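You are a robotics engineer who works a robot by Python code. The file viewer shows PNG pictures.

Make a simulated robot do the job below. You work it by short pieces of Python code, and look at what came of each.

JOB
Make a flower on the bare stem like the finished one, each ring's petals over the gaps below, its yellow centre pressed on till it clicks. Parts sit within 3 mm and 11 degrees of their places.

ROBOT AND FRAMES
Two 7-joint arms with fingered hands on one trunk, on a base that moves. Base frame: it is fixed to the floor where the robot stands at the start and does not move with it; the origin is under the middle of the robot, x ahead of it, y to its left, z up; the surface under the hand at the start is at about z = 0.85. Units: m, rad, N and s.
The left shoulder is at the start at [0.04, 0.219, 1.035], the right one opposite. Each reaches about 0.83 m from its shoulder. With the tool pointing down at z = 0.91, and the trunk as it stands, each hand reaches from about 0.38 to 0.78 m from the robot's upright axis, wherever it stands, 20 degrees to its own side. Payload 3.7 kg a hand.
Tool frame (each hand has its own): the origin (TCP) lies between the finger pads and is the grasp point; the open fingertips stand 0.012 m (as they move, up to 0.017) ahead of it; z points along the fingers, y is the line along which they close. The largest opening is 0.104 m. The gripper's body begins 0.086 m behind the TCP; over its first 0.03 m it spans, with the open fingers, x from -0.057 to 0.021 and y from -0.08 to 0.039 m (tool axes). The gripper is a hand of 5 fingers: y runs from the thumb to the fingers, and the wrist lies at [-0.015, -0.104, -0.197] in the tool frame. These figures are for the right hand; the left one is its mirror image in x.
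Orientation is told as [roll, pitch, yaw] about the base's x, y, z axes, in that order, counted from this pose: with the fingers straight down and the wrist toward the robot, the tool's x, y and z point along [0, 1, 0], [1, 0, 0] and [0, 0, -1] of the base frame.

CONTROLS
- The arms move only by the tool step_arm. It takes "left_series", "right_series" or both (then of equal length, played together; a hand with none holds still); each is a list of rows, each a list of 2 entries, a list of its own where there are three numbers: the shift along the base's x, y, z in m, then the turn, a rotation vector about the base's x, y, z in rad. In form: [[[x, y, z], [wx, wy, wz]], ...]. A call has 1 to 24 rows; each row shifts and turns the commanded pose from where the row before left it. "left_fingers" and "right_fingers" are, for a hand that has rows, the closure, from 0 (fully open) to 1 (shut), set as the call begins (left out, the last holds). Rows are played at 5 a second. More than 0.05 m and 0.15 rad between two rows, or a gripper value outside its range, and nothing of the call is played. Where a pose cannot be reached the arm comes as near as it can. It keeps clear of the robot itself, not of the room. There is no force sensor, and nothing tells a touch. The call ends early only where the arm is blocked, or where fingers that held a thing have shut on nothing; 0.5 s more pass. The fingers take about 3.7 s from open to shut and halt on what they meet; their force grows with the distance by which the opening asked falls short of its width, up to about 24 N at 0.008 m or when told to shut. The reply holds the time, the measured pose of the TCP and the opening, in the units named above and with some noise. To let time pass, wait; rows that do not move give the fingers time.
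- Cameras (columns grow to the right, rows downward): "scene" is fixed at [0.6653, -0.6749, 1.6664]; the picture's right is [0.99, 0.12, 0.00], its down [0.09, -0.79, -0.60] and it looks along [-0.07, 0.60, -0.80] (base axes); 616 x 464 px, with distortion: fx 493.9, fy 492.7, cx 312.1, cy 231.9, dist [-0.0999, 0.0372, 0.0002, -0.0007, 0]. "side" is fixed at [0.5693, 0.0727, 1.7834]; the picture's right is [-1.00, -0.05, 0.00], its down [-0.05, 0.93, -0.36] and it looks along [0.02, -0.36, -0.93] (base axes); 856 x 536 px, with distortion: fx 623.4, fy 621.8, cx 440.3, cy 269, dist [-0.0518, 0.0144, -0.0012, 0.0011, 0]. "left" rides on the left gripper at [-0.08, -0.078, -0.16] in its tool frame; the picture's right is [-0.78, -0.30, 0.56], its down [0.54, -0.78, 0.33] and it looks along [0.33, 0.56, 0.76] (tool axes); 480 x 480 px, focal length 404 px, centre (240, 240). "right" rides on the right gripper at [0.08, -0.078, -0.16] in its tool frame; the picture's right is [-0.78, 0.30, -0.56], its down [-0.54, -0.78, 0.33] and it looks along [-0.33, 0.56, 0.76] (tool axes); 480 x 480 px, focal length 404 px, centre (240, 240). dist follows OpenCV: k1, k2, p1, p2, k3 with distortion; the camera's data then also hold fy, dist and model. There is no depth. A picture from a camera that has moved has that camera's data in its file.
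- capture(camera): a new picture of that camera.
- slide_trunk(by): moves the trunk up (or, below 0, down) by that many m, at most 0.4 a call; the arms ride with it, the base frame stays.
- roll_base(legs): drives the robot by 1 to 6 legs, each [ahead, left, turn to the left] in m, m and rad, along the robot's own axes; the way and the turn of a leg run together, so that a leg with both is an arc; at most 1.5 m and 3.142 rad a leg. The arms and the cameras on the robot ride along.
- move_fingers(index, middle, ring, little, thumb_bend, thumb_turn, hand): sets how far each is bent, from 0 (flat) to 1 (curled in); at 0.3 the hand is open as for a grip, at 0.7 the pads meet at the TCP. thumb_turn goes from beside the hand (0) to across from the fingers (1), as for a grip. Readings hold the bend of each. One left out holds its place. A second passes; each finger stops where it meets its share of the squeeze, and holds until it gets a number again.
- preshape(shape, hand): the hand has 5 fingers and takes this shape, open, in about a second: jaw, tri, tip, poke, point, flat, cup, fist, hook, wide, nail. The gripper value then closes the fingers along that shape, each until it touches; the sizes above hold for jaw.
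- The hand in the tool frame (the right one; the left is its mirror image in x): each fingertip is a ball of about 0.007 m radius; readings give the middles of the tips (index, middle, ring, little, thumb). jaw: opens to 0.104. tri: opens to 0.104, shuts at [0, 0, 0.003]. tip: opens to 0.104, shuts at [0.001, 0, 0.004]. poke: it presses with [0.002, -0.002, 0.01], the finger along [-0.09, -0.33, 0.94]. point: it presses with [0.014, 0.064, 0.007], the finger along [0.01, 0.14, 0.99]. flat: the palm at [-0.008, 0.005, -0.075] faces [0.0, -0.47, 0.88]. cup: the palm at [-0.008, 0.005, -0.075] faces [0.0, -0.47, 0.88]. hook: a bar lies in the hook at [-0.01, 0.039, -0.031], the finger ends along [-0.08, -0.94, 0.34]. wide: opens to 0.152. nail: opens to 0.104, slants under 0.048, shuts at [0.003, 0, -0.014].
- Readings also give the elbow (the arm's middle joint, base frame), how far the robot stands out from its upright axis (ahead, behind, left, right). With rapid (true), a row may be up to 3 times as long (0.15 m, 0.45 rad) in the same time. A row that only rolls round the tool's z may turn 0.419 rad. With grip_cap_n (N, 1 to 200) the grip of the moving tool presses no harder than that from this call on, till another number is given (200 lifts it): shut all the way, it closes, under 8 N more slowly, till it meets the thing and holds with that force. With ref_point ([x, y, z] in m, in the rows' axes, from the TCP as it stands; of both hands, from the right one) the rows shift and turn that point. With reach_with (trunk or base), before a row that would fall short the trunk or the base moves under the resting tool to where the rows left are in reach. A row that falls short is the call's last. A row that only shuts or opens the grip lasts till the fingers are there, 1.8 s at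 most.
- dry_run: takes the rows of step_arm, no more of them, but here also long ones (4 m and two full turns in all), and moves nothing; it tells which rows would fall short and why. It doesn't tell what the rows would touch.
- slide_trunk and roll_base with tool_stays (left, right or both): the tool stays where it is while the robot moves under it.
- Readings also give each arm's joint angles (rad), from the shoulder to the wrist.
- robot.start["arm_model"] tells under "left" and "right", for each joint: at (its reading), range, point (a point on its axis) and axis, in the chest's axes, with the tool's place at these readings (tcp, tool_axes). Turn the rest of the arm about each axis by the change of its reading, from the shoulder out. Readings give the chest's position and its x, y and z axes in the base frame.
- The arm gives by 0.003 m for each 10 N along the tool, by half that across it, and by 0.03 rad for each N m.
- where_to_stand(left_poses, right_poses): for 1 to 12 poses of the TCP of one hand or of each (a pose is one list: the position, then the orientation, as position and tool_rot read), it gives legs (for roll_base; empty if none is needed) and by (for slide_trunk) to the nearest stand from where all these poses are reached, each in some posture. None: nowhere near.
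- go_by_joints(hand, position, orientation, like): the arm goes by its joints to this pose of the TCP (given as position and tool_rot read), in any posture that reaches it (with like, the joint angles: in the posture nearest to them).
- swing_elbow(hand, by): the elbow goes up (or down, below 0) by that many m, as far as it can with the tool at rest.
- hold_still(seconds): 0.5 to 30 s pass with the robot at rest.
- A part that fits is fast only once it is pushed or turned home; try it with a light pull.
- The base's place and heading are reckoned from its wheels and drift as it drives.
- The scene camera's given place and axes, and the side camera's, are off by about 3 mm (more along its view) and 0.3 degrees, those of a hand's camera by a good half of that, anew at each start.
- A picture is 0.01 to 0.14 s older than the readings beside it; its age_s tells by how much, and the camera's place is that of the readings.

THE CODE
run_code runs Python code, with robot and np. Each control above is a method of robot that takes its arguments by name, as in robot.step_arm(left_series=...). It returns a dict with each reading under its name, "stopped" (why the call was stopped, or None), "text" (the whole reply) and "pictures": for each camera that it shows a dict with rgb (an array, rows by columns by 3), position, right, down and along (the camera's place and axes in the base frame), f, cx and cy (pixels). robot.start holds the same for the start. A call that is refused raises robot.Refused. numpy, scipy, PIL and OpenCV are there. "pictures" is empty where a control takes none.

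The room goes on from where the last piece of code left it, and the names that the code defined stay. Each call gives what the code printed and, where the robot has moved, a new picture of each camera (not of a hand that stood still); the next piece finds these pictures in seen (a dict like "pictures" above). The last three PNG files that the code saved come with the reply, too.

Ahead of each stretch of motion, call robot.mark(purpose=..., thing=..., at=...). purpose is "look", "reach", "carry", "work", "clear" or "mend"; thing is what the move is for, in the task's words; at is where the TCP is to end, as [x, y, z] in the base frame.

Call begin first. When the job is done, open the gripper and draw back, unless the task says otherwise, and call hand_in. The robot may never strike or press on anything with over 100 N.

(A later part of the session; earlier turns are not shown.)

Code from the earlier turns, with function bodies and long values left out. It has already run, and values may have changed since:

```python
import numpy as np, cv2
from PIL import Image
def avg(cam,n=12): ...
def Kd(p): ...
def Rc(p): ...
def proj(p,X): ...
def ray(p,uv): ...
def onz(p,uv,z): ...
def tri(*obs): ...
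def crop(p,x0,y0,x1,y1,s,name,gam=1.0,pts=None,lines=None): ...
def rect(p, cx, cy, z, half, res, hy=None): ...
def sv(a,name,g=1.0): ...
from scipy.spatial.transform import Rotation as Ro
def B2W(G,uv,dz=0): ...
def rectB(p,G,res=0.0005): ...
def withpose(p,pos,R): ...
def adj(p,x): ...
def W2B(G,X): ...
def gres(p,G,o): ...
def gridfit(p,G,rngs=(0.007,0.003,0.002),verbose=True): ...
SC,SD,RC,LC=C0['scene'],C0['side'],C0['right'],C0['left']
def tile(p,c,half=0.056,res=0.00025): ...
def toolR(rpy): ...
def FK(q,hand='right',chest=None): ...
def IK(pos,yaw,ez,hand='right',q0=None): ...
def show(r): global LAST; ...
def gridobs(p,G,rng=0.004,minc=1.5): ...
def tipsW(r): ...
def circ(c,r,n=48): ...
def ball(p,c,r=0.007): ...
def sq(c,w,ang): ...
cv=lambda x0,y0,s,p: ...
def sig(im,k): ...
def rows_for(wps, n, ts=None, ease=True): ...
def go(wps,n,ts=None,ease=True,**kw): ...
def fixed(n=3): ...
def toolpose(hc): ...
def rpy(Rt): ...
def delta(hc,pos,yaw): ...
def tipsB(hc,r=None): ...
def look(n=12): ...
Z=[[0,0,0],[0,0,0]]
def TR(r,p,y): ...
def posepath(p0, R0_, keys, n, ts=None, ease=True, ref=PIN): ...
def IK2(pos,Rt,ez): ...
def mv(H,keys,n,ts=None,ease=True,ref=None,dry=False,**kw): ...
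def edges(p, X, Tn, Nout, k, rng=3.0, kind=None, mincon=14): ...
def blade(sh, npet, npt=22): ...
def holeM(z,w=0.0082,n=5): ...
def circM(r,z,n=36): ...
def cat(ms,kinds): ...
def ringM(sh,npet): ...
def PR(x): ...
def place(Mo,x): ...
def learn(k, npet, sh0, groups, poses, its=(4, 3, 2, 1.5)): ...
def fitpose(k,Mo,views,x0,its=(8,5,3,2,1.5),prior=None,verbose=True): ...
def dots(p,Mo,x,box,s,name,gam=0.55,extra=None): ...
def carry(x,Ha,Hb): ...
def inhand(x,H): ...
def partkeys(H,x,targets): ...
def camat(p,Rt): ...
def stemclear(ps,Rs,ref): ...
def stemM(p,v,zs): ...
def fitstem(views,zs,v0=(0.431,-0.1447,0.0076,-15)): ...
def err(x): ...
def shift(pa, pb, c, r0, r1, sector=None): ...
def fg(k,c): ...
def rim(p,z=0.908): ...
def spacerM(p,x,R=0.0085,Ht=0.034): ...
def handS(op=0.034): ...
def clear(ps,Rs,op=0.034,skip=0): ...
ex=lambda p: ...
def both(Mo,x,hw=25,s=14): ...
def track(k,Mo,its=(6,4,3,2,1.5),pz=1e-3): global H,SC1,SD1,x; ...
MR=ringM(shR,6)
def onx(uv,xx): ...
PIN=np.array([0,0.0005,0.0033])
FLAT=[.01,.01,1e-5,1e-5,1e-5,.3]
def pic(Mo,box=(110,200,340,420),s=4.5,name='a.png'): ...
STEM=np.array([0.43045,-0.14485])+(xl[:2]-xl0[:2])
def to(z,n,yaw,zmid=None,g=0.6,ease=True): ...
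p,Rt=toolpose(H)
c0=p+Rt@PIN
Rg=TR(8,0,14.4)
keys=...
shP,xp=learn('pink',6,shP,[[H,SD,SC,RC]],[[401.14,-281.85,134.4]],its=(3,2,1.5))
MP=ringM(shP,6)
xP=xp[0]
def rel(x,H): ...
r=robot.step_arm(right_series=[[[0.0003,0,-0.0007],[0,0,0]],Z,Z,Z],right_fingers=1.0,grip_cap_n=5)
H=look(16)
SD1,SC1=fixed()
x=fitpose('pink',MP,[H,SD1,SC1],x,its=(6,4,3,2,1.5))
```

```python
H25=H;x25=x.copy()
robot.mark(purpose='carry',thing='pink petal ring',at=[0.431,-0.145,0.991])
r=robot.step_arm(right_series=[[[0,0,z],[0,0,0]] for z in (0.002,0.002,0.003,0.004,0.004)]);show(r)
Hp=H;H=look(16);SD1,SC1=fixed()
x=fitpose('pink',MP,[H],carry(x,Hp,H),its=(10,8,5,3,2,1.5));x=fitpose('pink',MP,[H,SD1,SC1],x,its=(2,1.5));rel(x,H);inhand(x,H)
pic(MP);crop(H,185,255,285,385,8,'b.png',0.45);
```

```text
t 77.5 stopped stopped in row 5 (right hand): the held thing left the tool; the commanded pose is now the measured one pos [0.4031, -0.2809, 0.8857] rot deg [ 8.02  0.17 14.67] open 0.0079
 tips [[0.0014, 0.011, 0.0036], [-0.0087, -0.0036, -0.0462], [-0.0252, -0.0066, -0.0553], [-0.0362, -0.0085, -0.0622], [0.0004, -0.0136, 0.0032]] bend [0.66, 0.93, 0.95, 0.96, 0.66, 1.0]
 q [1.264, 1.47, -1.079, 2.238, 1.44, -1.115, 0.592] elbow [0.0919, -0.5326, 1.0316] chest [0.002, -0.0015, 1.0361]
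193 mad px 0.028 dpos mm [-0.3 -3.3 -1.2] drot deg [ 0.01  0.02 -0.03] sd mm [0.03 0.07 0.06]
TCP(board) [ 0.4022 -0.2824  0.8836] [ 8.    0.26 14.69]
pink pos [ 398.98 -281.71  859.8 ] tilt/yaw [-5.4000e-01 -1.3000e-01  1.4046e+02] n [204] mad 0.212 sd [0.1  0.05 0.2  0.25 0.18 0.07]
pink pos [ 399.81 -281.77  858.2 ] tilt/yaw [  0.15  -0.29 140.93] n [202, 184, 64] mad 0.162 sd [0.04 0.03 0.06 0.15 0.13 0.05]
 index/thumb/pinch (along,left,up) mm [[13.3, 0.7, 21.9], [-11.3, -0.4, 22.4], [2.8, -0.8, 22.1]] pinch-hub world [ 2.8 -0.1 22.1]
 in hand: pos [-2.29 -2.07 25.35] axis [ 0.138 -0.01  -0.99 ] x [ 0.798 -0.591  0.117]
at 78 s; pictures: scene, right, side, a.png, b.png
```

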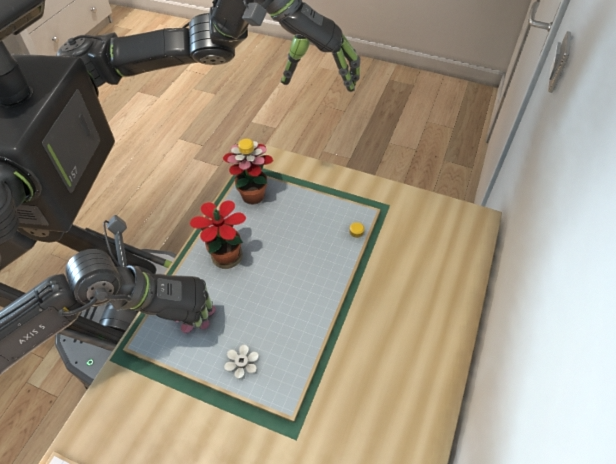

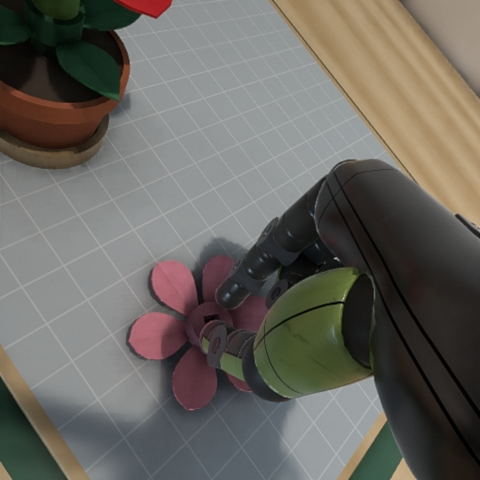

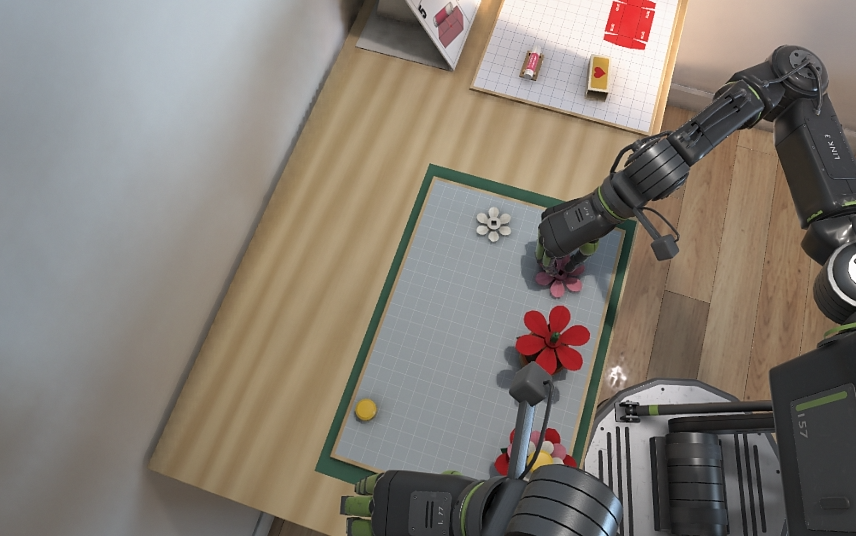

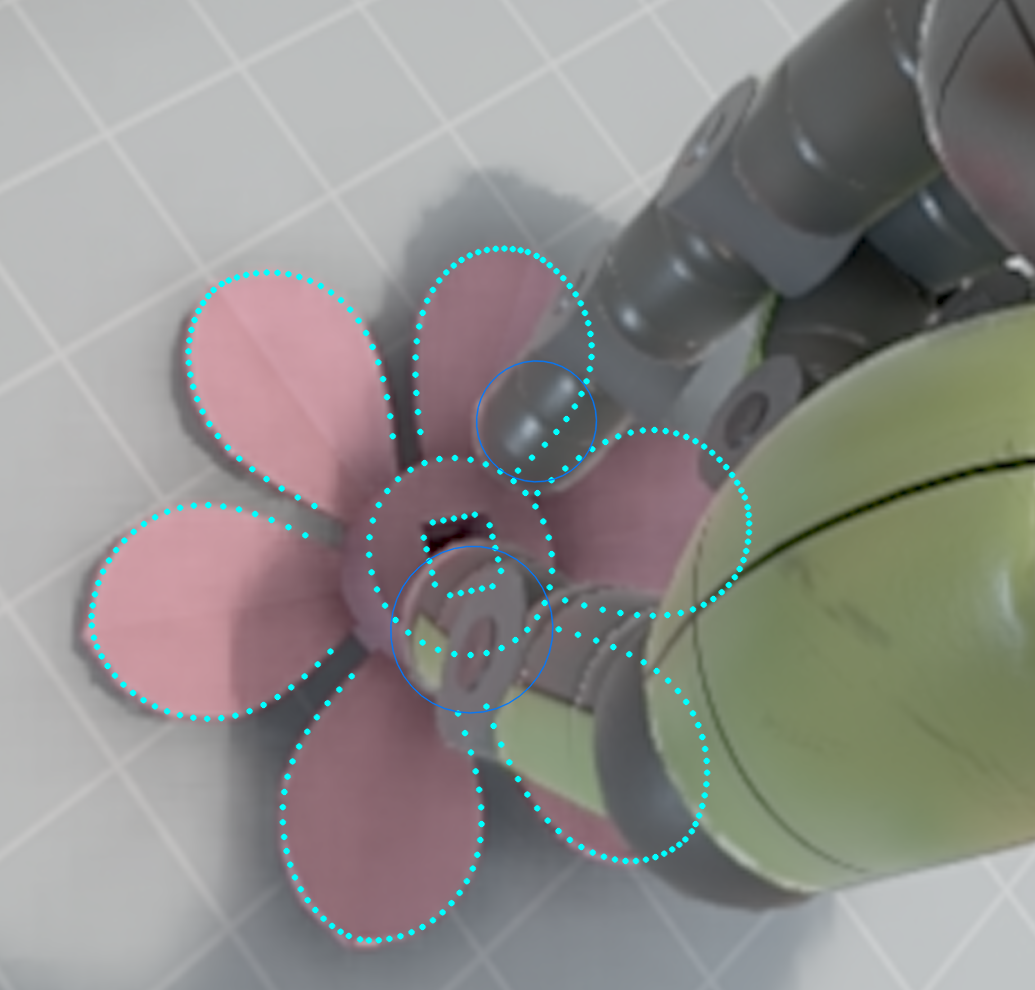

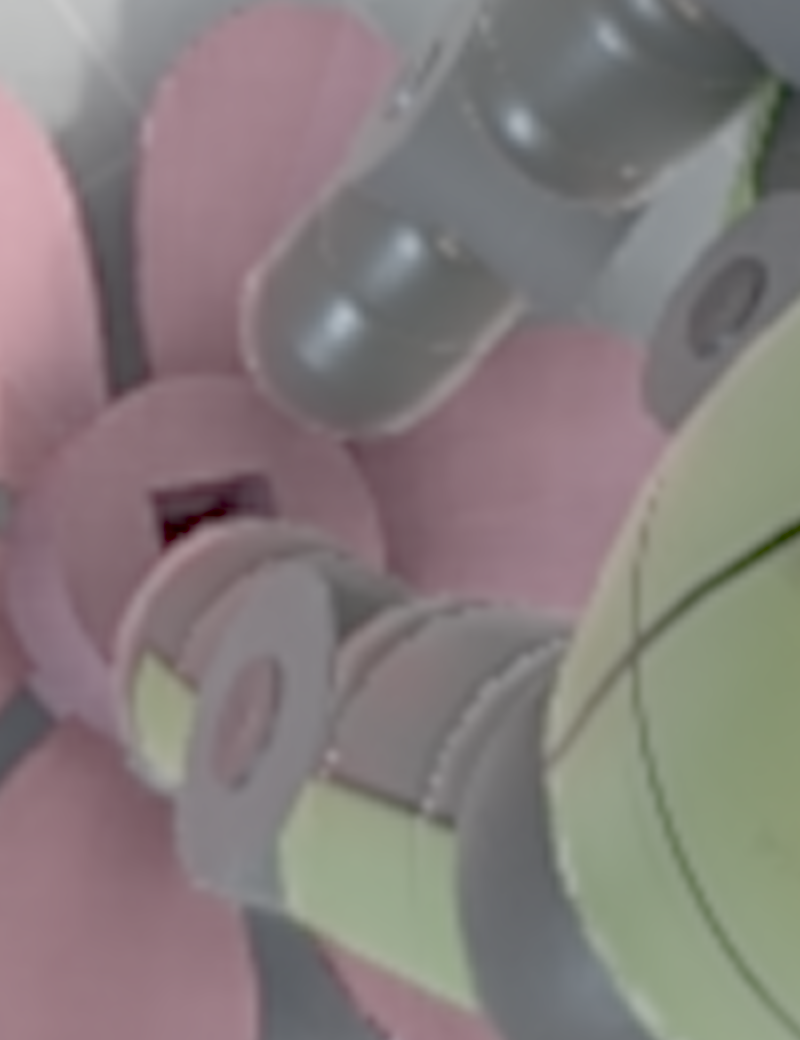

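```python
xP=fitpose('pink',MP,[H,SD1,SC1],np.r_[x[:2],0.858,0,0,x[5]],its=(2,1.5),prior=FLAT)
psi=np.degrees(xP[5])-120;u=np.array([np.cos(np.radians(psi)),np.sin(np.radians(psi)),0])
IREF=np.array([0,0.0365,0.0045]);Rg=TR(8,8.8,psi)
robot.mark(purpose='mend',thing='pink petal ring',at=[0.387,-0.287,0.877])
mv(H,[(xP[:3]+u*0.0212+[0,0,0.0205],Rg)],5,ref=IREF,right_fingers=0.43,grip_cap_n=10)
H=look(16);SD1,SC1=fixed();x=fitpose('pink',MP,[H,SD1,SC1],xP,its=(4,3,2,1.5));rel(x,H)
pic(MP,(100,210,340,450),4.2)
```

```text
pink pos [ 399.84 -281.81  858.01] tilt/yaw [  0.   -0.  140.9] n [203, 188, 64] mad 0.177 sd [0.02 0.02 0.01 0.   0.   0.04]
max row 0.005 0.054
t 78.8 stopped None pos [0.3872, -0.2858, 0.8907] rot deg [ 7.96  8.42 20.74] open 0.0599
 tips [[0.0005, 0.0355, 0.0041], [-0.0087, -0.0036, -0.0462], [-0.0252, -0.0066, -0.0553], [-0.0362, -0.0085, -0.0622], [0.0002, -0.0383, 0.0032]] bend [0.47, 0.93, 0.95, 0.96, 0.47, 1.0]
 q [1.306, 1.408, -1.052, 2.155, 1.595, -1.299, 0.445] elbow [0.1091, -0.5276, 1.0283] chest [0.0017, -0.0036, 1.0369]
186 mad px 0.021 dpos mm [-0.9 -4.2 -2.2] drot deg [-0.01 -0.08 -0.06] sd mm [0.04 0.07 0.07]
TCP(board) [ 0.3864 -0.287   0.889 ] [ 8.    8.52 20.73]
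pink pos [ 399.81 -281.78  858.23] tilt/yaw [  0.41  -0.34 140.89] n [254, 213, 85] mad 0.139 sd [0.04 0.03 0.06 0.14 0.14 0.04]
 index/thumb/pinch (along,left,up) mm [[20.3, 1.0, 21.4], [-52.5, 0.6, 33.8], [-14.2, 0.4, 27.6]] pinch-hub world [-13.6  -4.8  27.5]
at 79 s; pictures: scene, right, side, a.png
```

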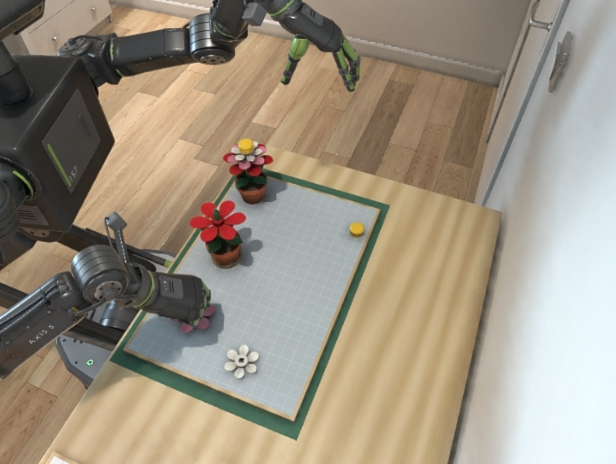

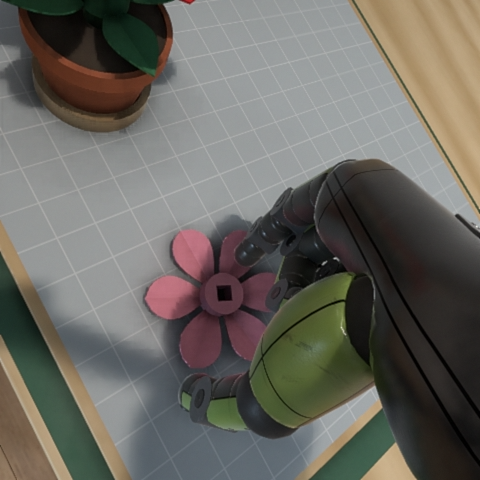

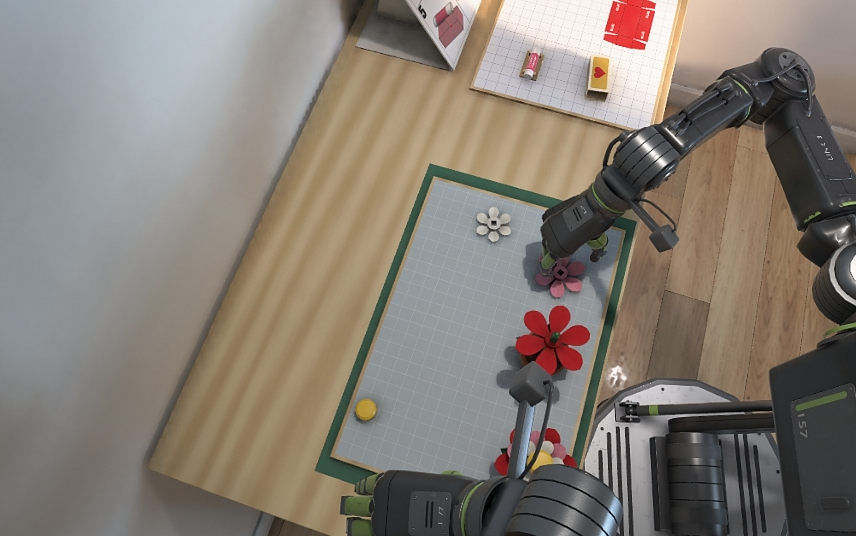

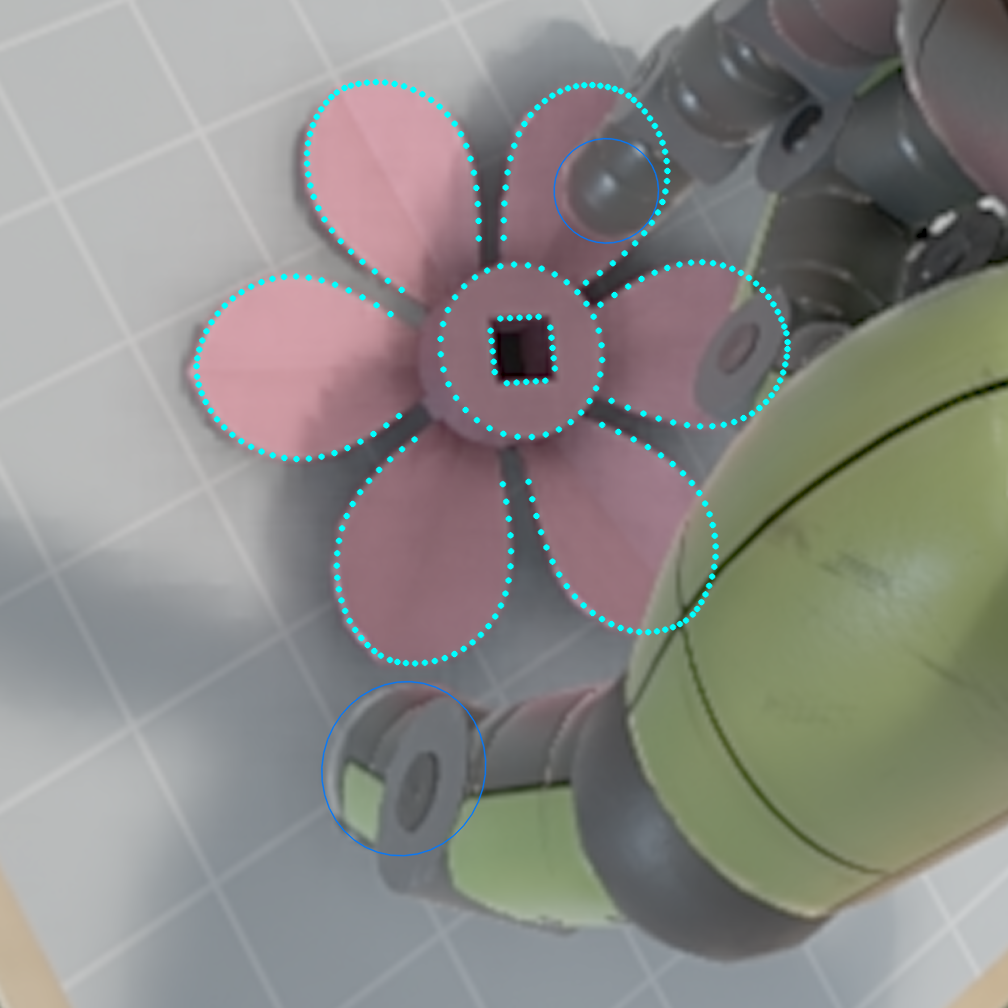

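```python
H26=H
l=np.array([-u[1],u[0],0]);d=u*0.0005-l*0.0003+[0,0,-0.0140]
r=go([[*d,0,0,0]],5)
H=look(16);SD1,SC1=fixed()
def rocked(xf,u,th):
    th=np.radians(th);ax=np.cross([0,0,1],u)*th;pv=xf[:3]+u*0.011
    return np.r_[pv+Ro.from_rotvec(ax).as_matrix()@(xf[:3]-pv),ax[:2],xf[5]]
def best(k,Mo,views,x0s,its=(5,4,3,2,1.5)):
    out=[]
    for x0 in x0s:
        xx=fitpose(k,Mo,views,x0,its=its,verbose=False);m=Mo(views[0],xx) if callable(Mo) else Mo
        e,n,ok=edges(views[0],*place(m,xx),k,1.5,m[3]);out.append((int((ok&(np.abs(((proj(views[0],place(m,xx)[0])-e)*n).sum(1))<0.5)).sum()),xx))
    print([o[0] for o in out]);return fitpose(k,Mo,views,max(out,key=lambda o:o[0])[1],its=(2,1.5))
x=best('pink',MP,[H,SD1,SC1],[rocked(xP,u,t) for t in(0,5,10,15)]);rel(x,H)
pic(MP,(100,210,340,450),4.2)
```

```text
t 80.1 stopped None pos [0.3887, -0.2851, 0.8782] rot deg [ 7.96  8.14 20.57] open 0.0591
 tips [[-0.0006, 0.0367, 0.0044], [-0.0087, -0.0036, -0.0462], [-0.0252, -0.0066, -0.0553], [-0.0362, -0.0085, -0.0622], [0.0002, -0.0383, 0.0032]] bend [0.47, 0.93, 0.95, 0.96, 0.47, 1.0]
 q [1.272, 1.417, -1.07, 2.164, 1.564, -1.255, 0.443] elbow [0.1058, -0.5294, 1.027] chest [0.0013, -0.0036, 1.037]
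181 mad px 0.022 dpos mm [-1.  -2.1 -0.9] drot deg [-0.11 -0.02 -0.06] sd mm [0.04 0.06 0.06]
TCP(board) [ 0.3875 -0.2868  0.8759] [ 7.93  8.22 20.65]
[156, 156, 156, 156]
pink pos [ 400.07 -281.51  860.54] tilt/yaw [ -2.66  12.37 140.84] n [223, 208, 63] mad 0.195 sd [0.04 0.03 0.08 0.13 0.15 0.05]
 index/thumb/pinch (along,left,up) mm [[20.3, -0.2, 10.4], [-54.6, 0.5, 6.0], [-15.9, 0.3, 8.8]] pinch-hub world [-12.7  -4.8  12.1]
at 80 s; pictures: scene, right, side, a.png
```

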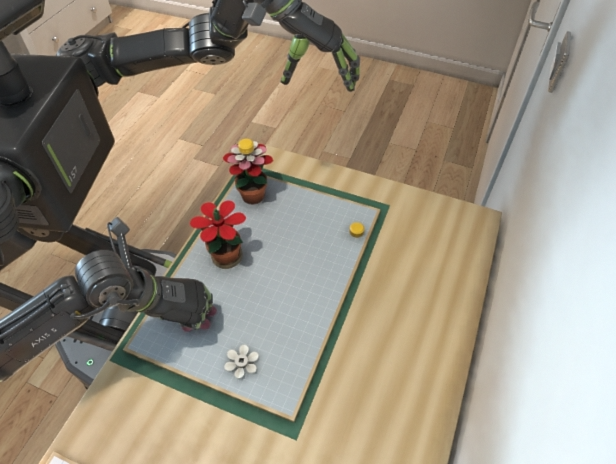

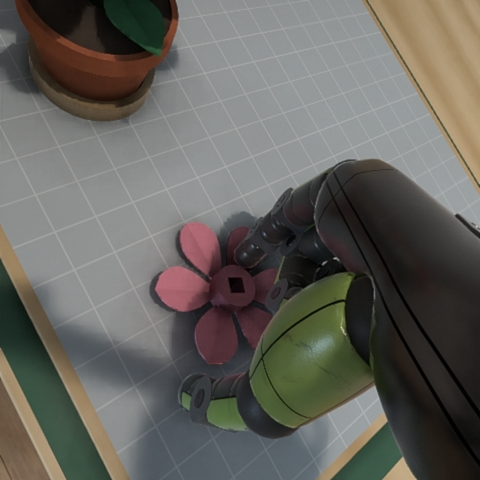

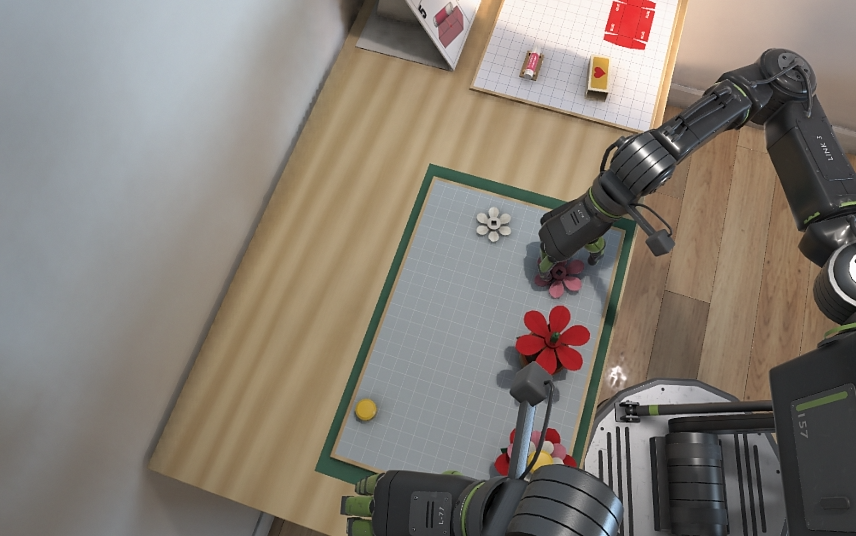

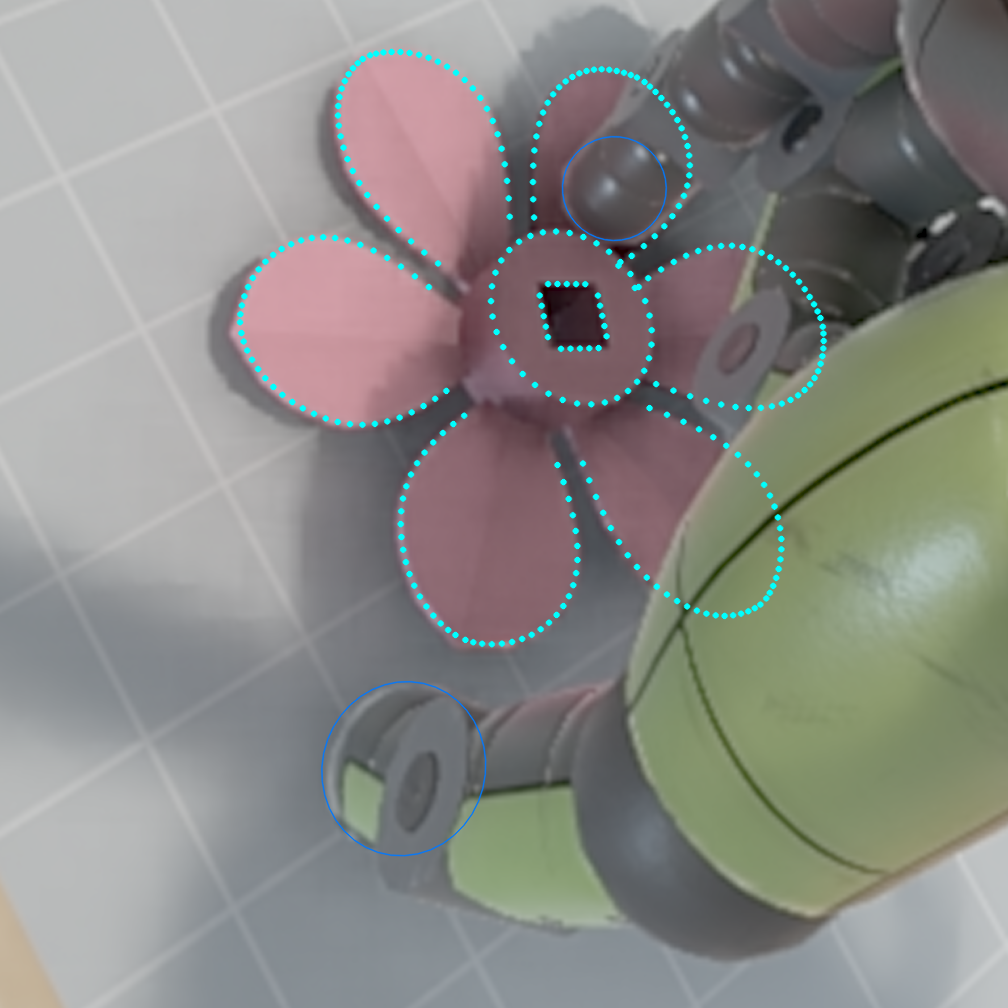

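```python
H27=H;x27=x.copy()
d=u*0.0012+[0,0,-0.001]
r=robot.step_arm(right_series=[[[float(v) for v in d],[0,0,0]],Z,Z,Z,Z,Z],right_fingers=1.0,grip_cap_n=4);show(r)
H=look(16);SD1,SC1=fixed()
x=best('pink',MP,[H,SD1,SC1],[rocked(xP+np.r_[u*s,0,0,0],u,t) for t in(0,6,12) for s in(0,-0.003)]);rel(x,H);inhand(x,H)
pic(MP,(100,210,340,450),4.2)
```

```text
t 81.8 stopped None pos [0.3903, -0.286, 0.8763] rot deg [ 8.08  8.02 20.63] open 0.047
 tips [[-0.0002, 0.0299, 0.0044], [-0.0089, -0.0039, -0.0523], [-0.0246, -0.0067, -0.0606], [-0.0365, -0.0072, -0.0668], [0.0004, -0.0329, 0.0027]] bend [0.52, 0.96, 0.98, 0.99, 0.51, 1.0]
 q [1.271, 1.412, -1.072, 2.161, 1.56, -1.25, 0.442] elbow [0.1069, -0.5296, 1.0262] chest [0.0017, -0.0032, 1.037]
184 mad px 0.019 dpos mm [-0.2 -1.  -0.6] drot deg [-0.06 -0.01 -0.02] sd mm [0.03 0.06 0.06]
TCP(board) [ 0.3897 -0.2859  0.8749] [ 7.98  8.12 20.72]
[164, 166, 164, 164, 164, 164]
pink pos [ 399.93 -282.35  860.25] tilt/yaw [ -3.99  11.01 143.56] n [221, 199, 70] mad 0.216 sd [0.04 0.03 0.09 0.15 0.15 0.05]
 index/thumb/pinch (along,left,up) mm [[16.5, 0.7, 9.7], [-46.3, 1.1, 7.5], [-12.9, 0.8, 8.9]] pinch-hub world [-10.4  -3.2  11.4]
 in hand: pos [-2.07 12.84 12.82] axis [ 0.136  0.063 -0.989] x [ 0.837 -0.541  0.081]
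at 82 s; pictures: scene, right, side, a.png
```

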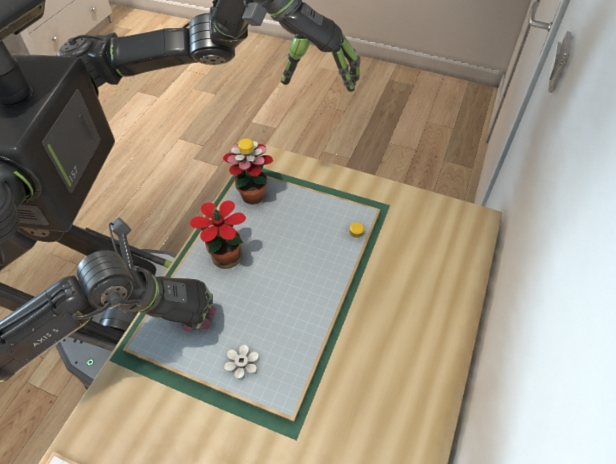

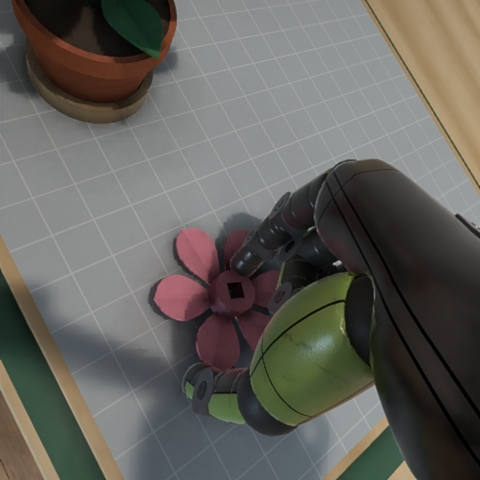

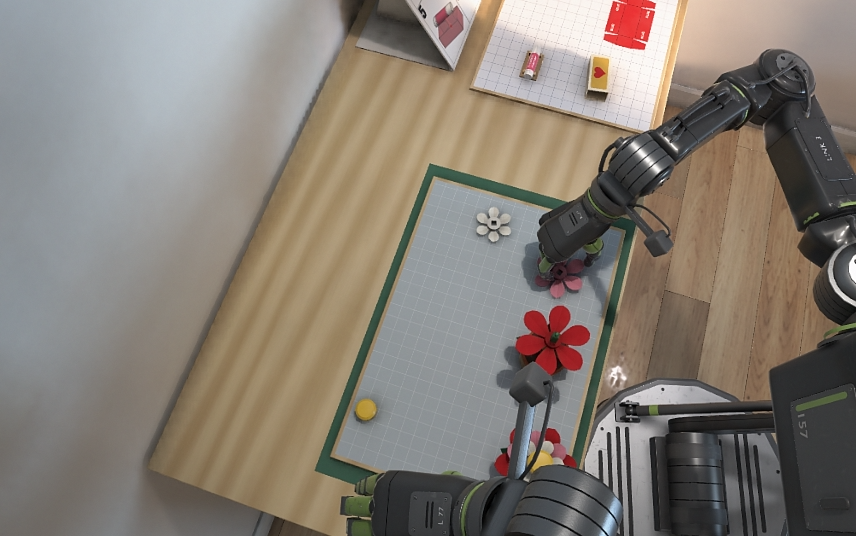

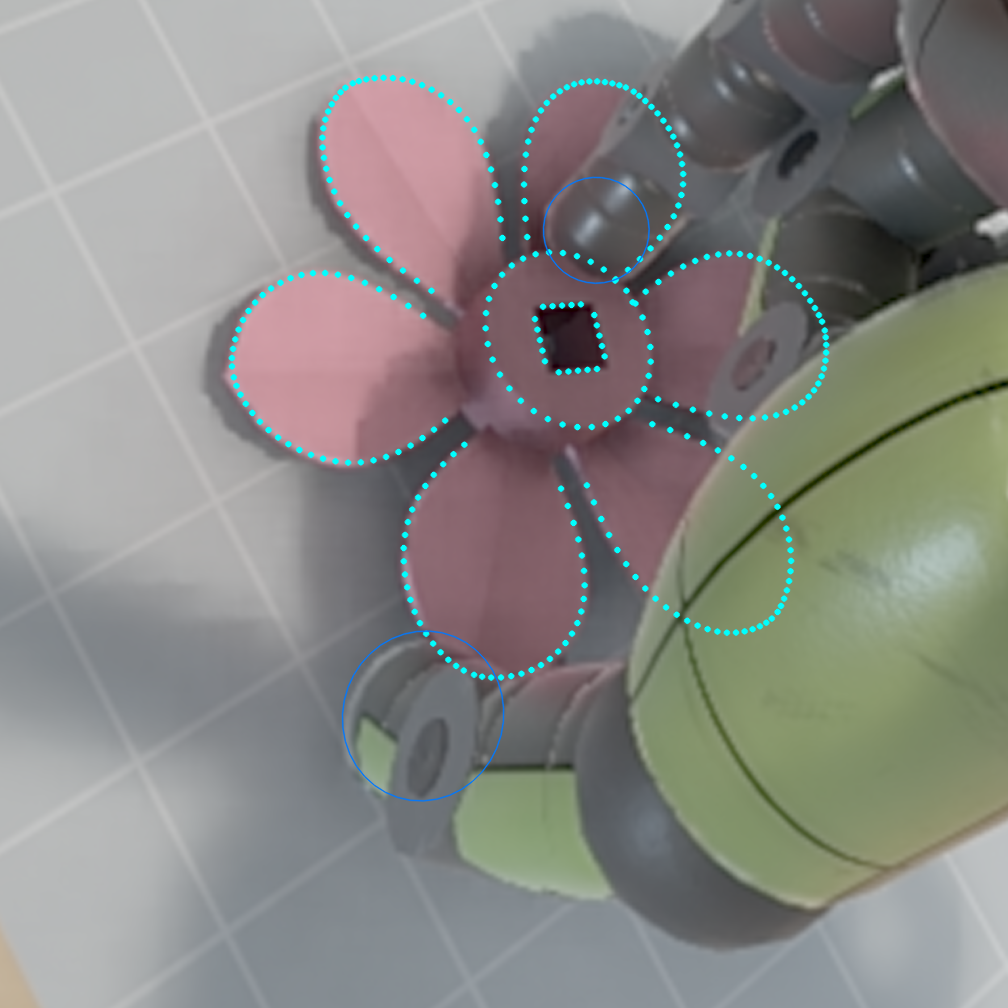

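```python
H28=H;x28=x.copy()
robot.mark(purpose='carry',thing='pink petal ring',at=[0.421,-0.154,0.989])
r=robot.step_arm(right_series=[[[0,0,z],[0,0,0]] for z in (0.002,0.002,0.002,0.002,0.002,0.002)]);show(r)
Hp=H;H=look(16);SD1,SC1=fixed()
xc=carry(x,Hp,H)
x=best('pink',MP,[H,SD1,SC1],[xc,xc+[0,0,0,0,0,0.15],xP]);rel(x,H);inhand(x,H)
pic(MP,(100,210,340,450),4.2)
```

```text
t 82.8 stopped stopped in row 4 (right hand): the held thing left the tool; the commanded pose is now the measured one pos [0.3906, -0.2859, 0.881] rot deg [ 7.91  8.48 20.63] open 0.0298
 tips [[0.0009, 0.0183, 0.0033], [-0.0089, -0.0039, -0.0523], [-0.0247, -0.007, -0.0584], [-0.0358, -0.0077, -0.0649], [-0.0001, -0.0229, 0.0031]] bend [0.61, 0.96, 0.97, 0.98, 0.58, 1.0]
 q [1.283, 1.405, -1.061, 2.152, 1.574, -1.274, 0.44] elbow [0.109, -0.5296, 1.0273] chest [0.0016, -0.0036, 1.0369]
187 mad px 0.022 dpos mm [-0.6 -2.4 -1.3] drot deg [-0.06 -0.02 -0.09] sd mm [0.04 0.06 0.05]
TCP(board) [ 0.3893 -0.287   0.8799] [ 7.97  8.51 20.74]
[17, 26, 32]
pink pos [ 393.83 -282.82  859.56] tilt/yaw [-10.61   9.38 141.17] n [53, 29, 0] mad 0.398 sd [0.16 0.09 0.41 0.37 0.31 0.13]
 index/thumb/pinch (along,left,up) mm [[8.5, -2.8, 16.6], [-32.6, -3.9, 13.6], [-9.2, -3.7, 15.1]] pinch-hub world [-4.6 -3.8 17.1]
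 in hand: pos [-0.36  8.65 19.46] axis [ 0.25   0.071 -0.966] x [ 0.846 -0.501  0.183]
at 84 s; pictures: scene, right, side, a.png
```

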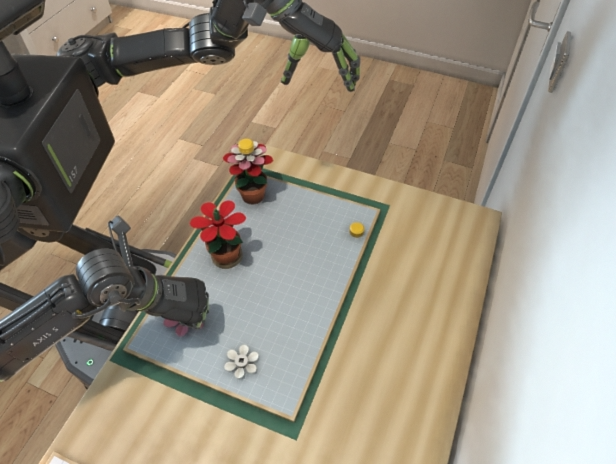

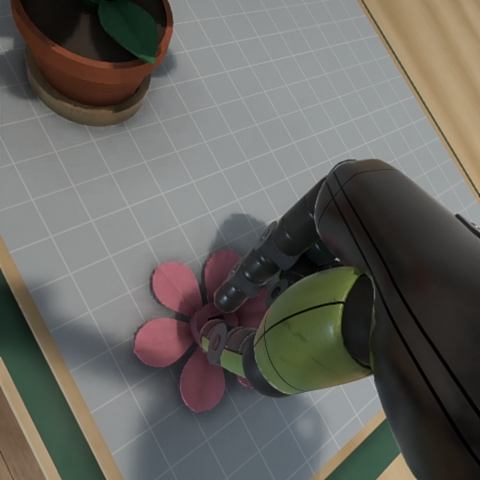

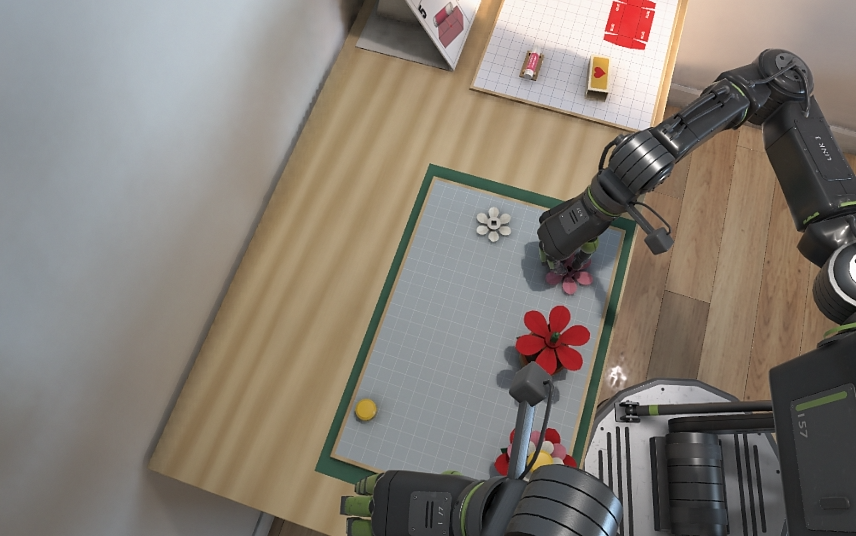

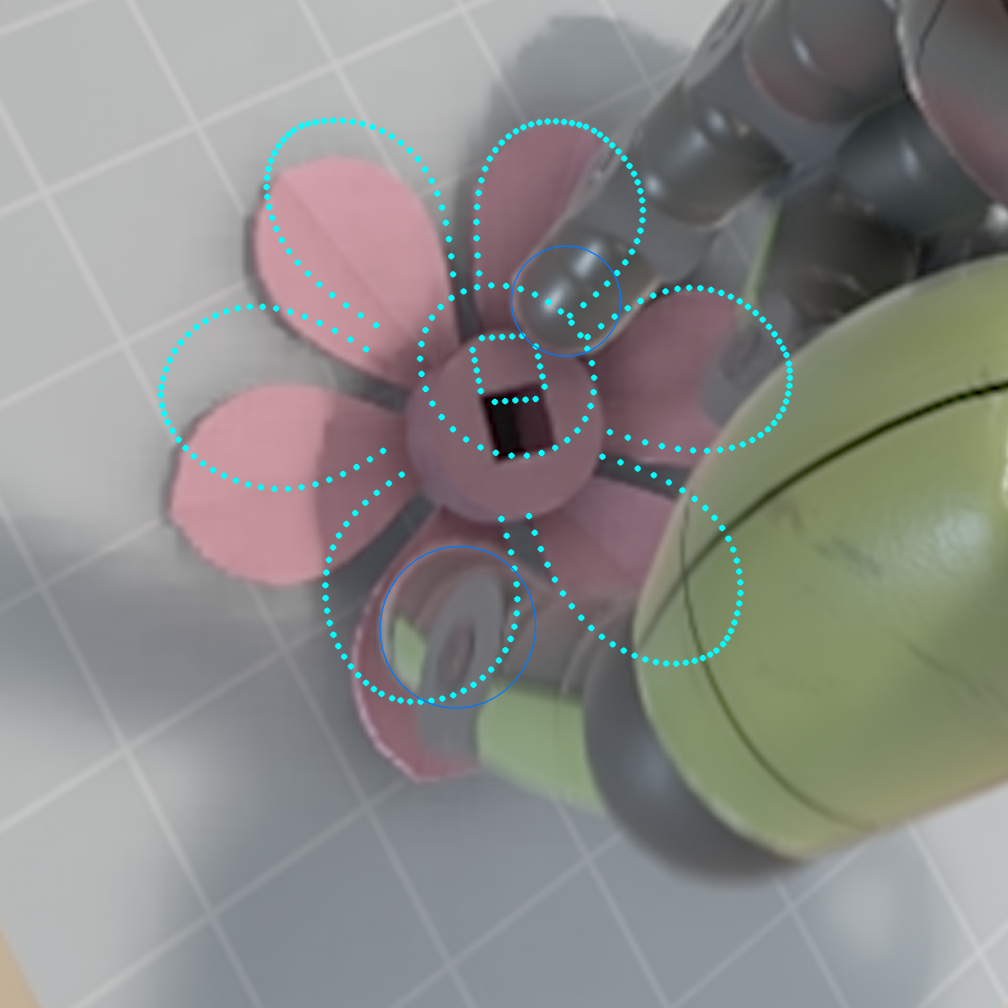

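```python
H=look(16);SD1,SC1=fixed()
c=onz(H,[cv(100,210,4.2,(518,420))],0.869)
xP=best('pink',MP,[H,SD1,SC1],[np.r_[c[:2],0.858,0,0,np.radians(a)] for a in(144,148,152)])
xP=fitpose('pink',MP,[H,SD1,SC1],np.r_[xP[:2],0.858,0,0,xP[5]],its=(2,1.5),prior=FLAT);x=xP.copy();rel(x,H)
psi=np.degrees(xP[5])-90
p,Rt=toolpose(H);c0=p+Rt@PIN;print(c0)
keys=[(c0+[0,0,0.008],TR(8,7,25)),((xP[0],xP[1],0.882),TR(8,0,psi))]
ps,Rs=mv(H,keys,9,dry=True)
print(IK2(ps[-1],Rs[-1],1.02))
pic(MP,(100,210,340,450),4.2)
a=crop(H27,170,335,260,425,8,None,0.45);b=crop(H28,170,335,260,425,8,None,0.45);Image.fromarray(np.hstack([a,b])).save('b.png')
```

```text
191 mad px 0.022 dpos mm [-0.5 -2.5 -1.3] drot deg [-0.06 -0.02 -0.1 ] sd mm [0.03 0.06 0.05]
TCP(board) [ 0.3895 -0.287   0.88  ] [ 7.97  8.51 20.75]
[129, 42, 133]
pink pos [ 386.05 -289.09  857.32] tilt/yaw [ -0.71  -0.91 152.59] n [185, 153, 69] mad 0.248 sd [0.04 0.04 0.08 0.19 0.23 0.05]
pink pos [ 385.78 -288.88  857.99] tilt/yaw [ -0.    -0.   152.74] n [184, 154, 66] mad 0.265 sd [0.02 0.02 0.01 0.   0.   0.05]
 index/thumb/pinch (along,left,up) mm [[21.8, 1.8, 16.2], [-19.0, 0.8, 22.3], [4.1, 0.9, 18.7]] pinch-hub world [ 3.5  2.3 18.7]
[ 0.38933178 -0.28657056  0.87666378]
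max row 0.0045 0.122
every row is in reach
right fingertips at the last pose, as now bent (base frame): [[0.388, -0.282, 0.882], [0.399, -0.298, 0.932], [0.412, -0.31, 0.938], [0.422, -0.317, 0.943], [0.381, -0.298, 0.884]]
(array([ 1.24,  1.38, -1.05,  1.91,  2.03, -1.29, -0.55]), np.float64(0.0), array([ 0.117, -0.527,  1.02 ]))
at 84 s; pictures: scene, side, a.png, b.png
```

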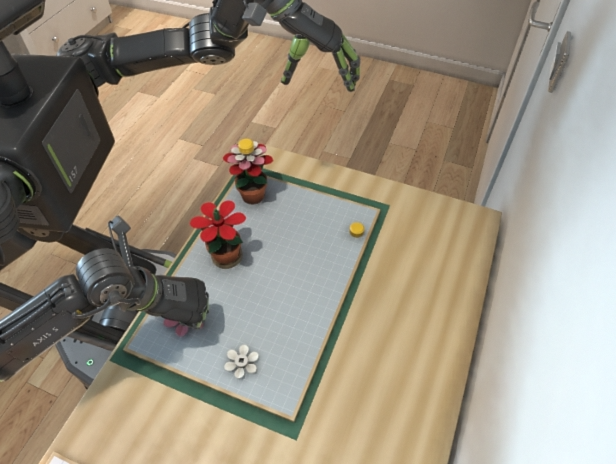

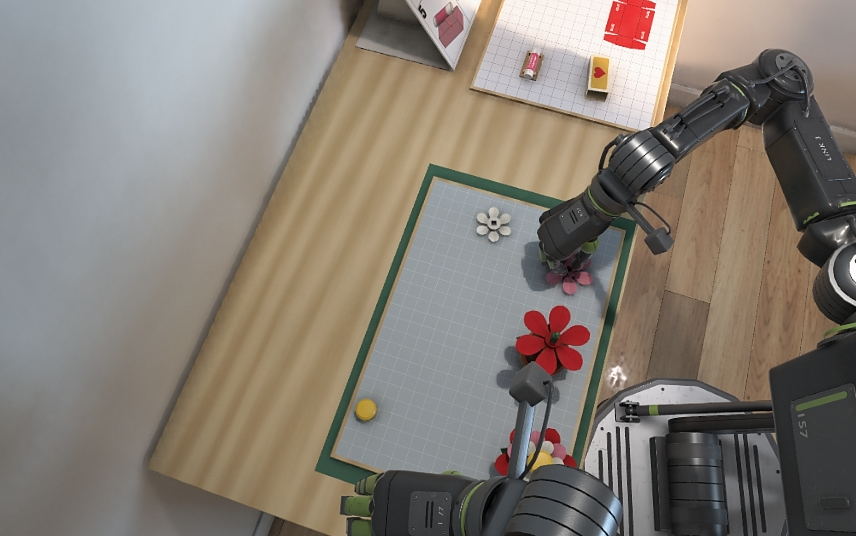

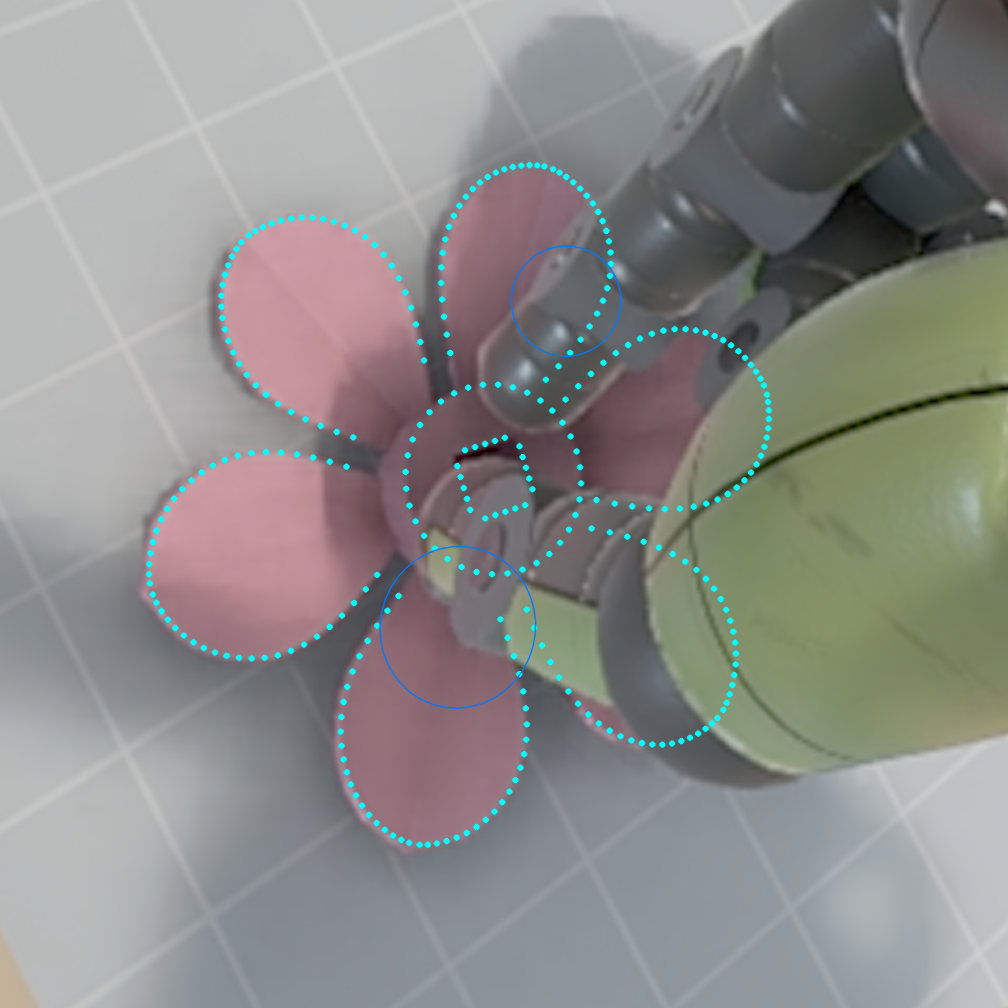

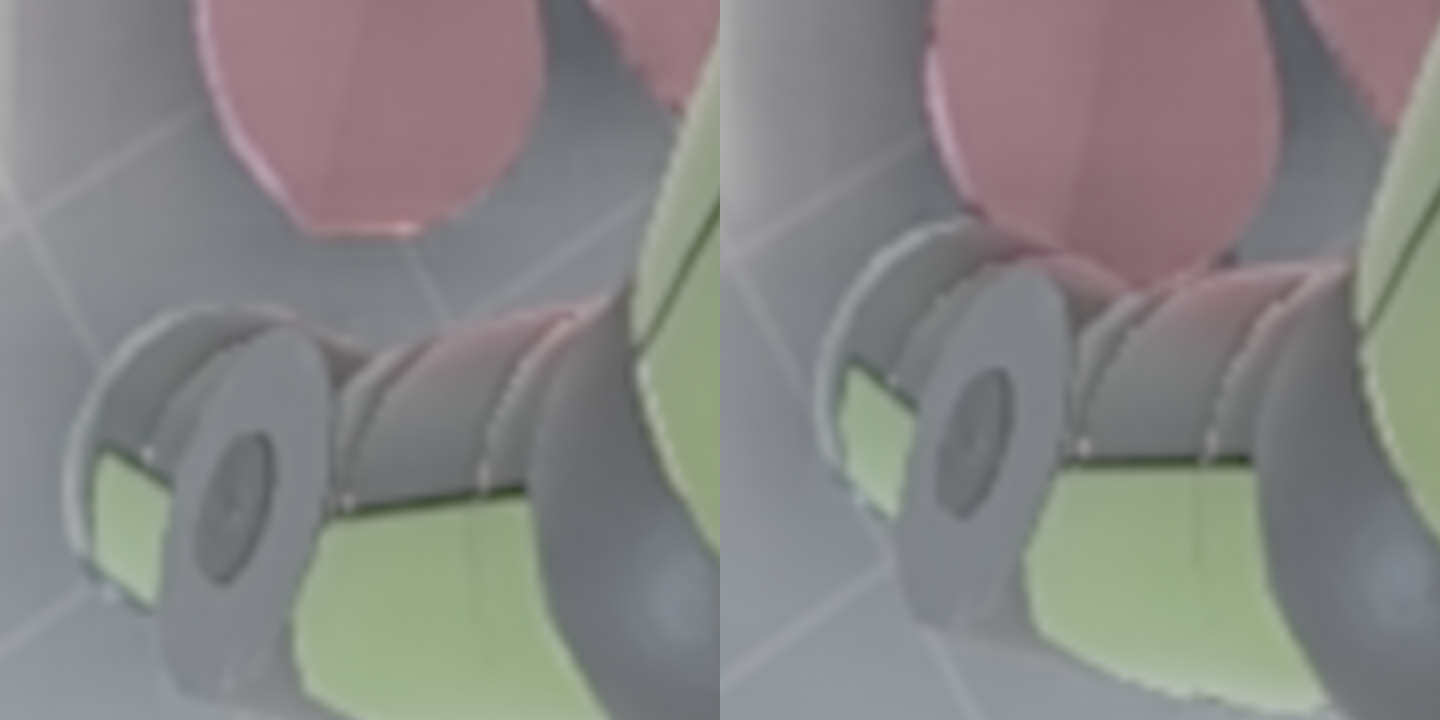

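```python
robot.mark(purpose='mend',thing='pink petal ring',at=[0.386,-0.288,0.872])
keys=[(c0+[0,0,0.009],TR(8,7,24)),((xP[0],xP[1],0.882),TR(8,0,psi))]
mv(H,keys,9,ts=[0.12,1],right_fingers=0.75,grip_cap_n=10)
H=look(16);SD1,SC1=fixed()
xP=fitpose('pink',MP,[H,SD1,SC1],xP,its=(6,4,3,2,1.5),prior=FLAT);x=xP.copy();rel(x,H)
pic(MP)
```

```text
max row 0.0049 0.128
t 85.9 stopped None pos [0.3861, -0.2885, 0.8865] rot deg [ 8.19 -0.29 62.8 ] open 0.0216
 tips [[-0.0002, 0.0196, 0.004], [-0.0087, -0.0025, -0.0474], [-0.0252, -0.0069, -0.0546], [-0.0363, -0.009, -0.0623], [-0.0002, -0.0207, 0.0032]] bend [0.6, 0.93, 0.95, 0.96, 0.61, 1.0]
 q [1.204, 1.372, -1.005, 1.922, 2.023, -1.299, -0.531] elbow [0.1179, -0.5276, 1.0173] chest [0.0019, -0.0037, 1.0369]
205 mad px 0.055 dpos mm [ 0.6 -1.7 -1.4] drot deg [-0.03 -0.12 -0.03] sd mm [0.04 0.05 0.06]
TCP(board) [ 0.3861 -0.2886  0.8852] [ 8.19 -0.09 62.78]
pink pos [ 384.22 -289.47  858.  ] tilt/yaw [  0.    -0.   152.31] n [243, 146, 85] mad 0.172 sd [0.02 0.02 0.01 0.   0.   0.05]
 index/thumb/pinch (along,left,up) mm [[21.2, -0.9, 23.2], [-19.1, -1.0, 24.0], [2.1, -0.8, 23.9]] pinch-hub world [ 1.7  1.5 23.9]
at 86 s; pictures: scene, right, side, a.png
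```

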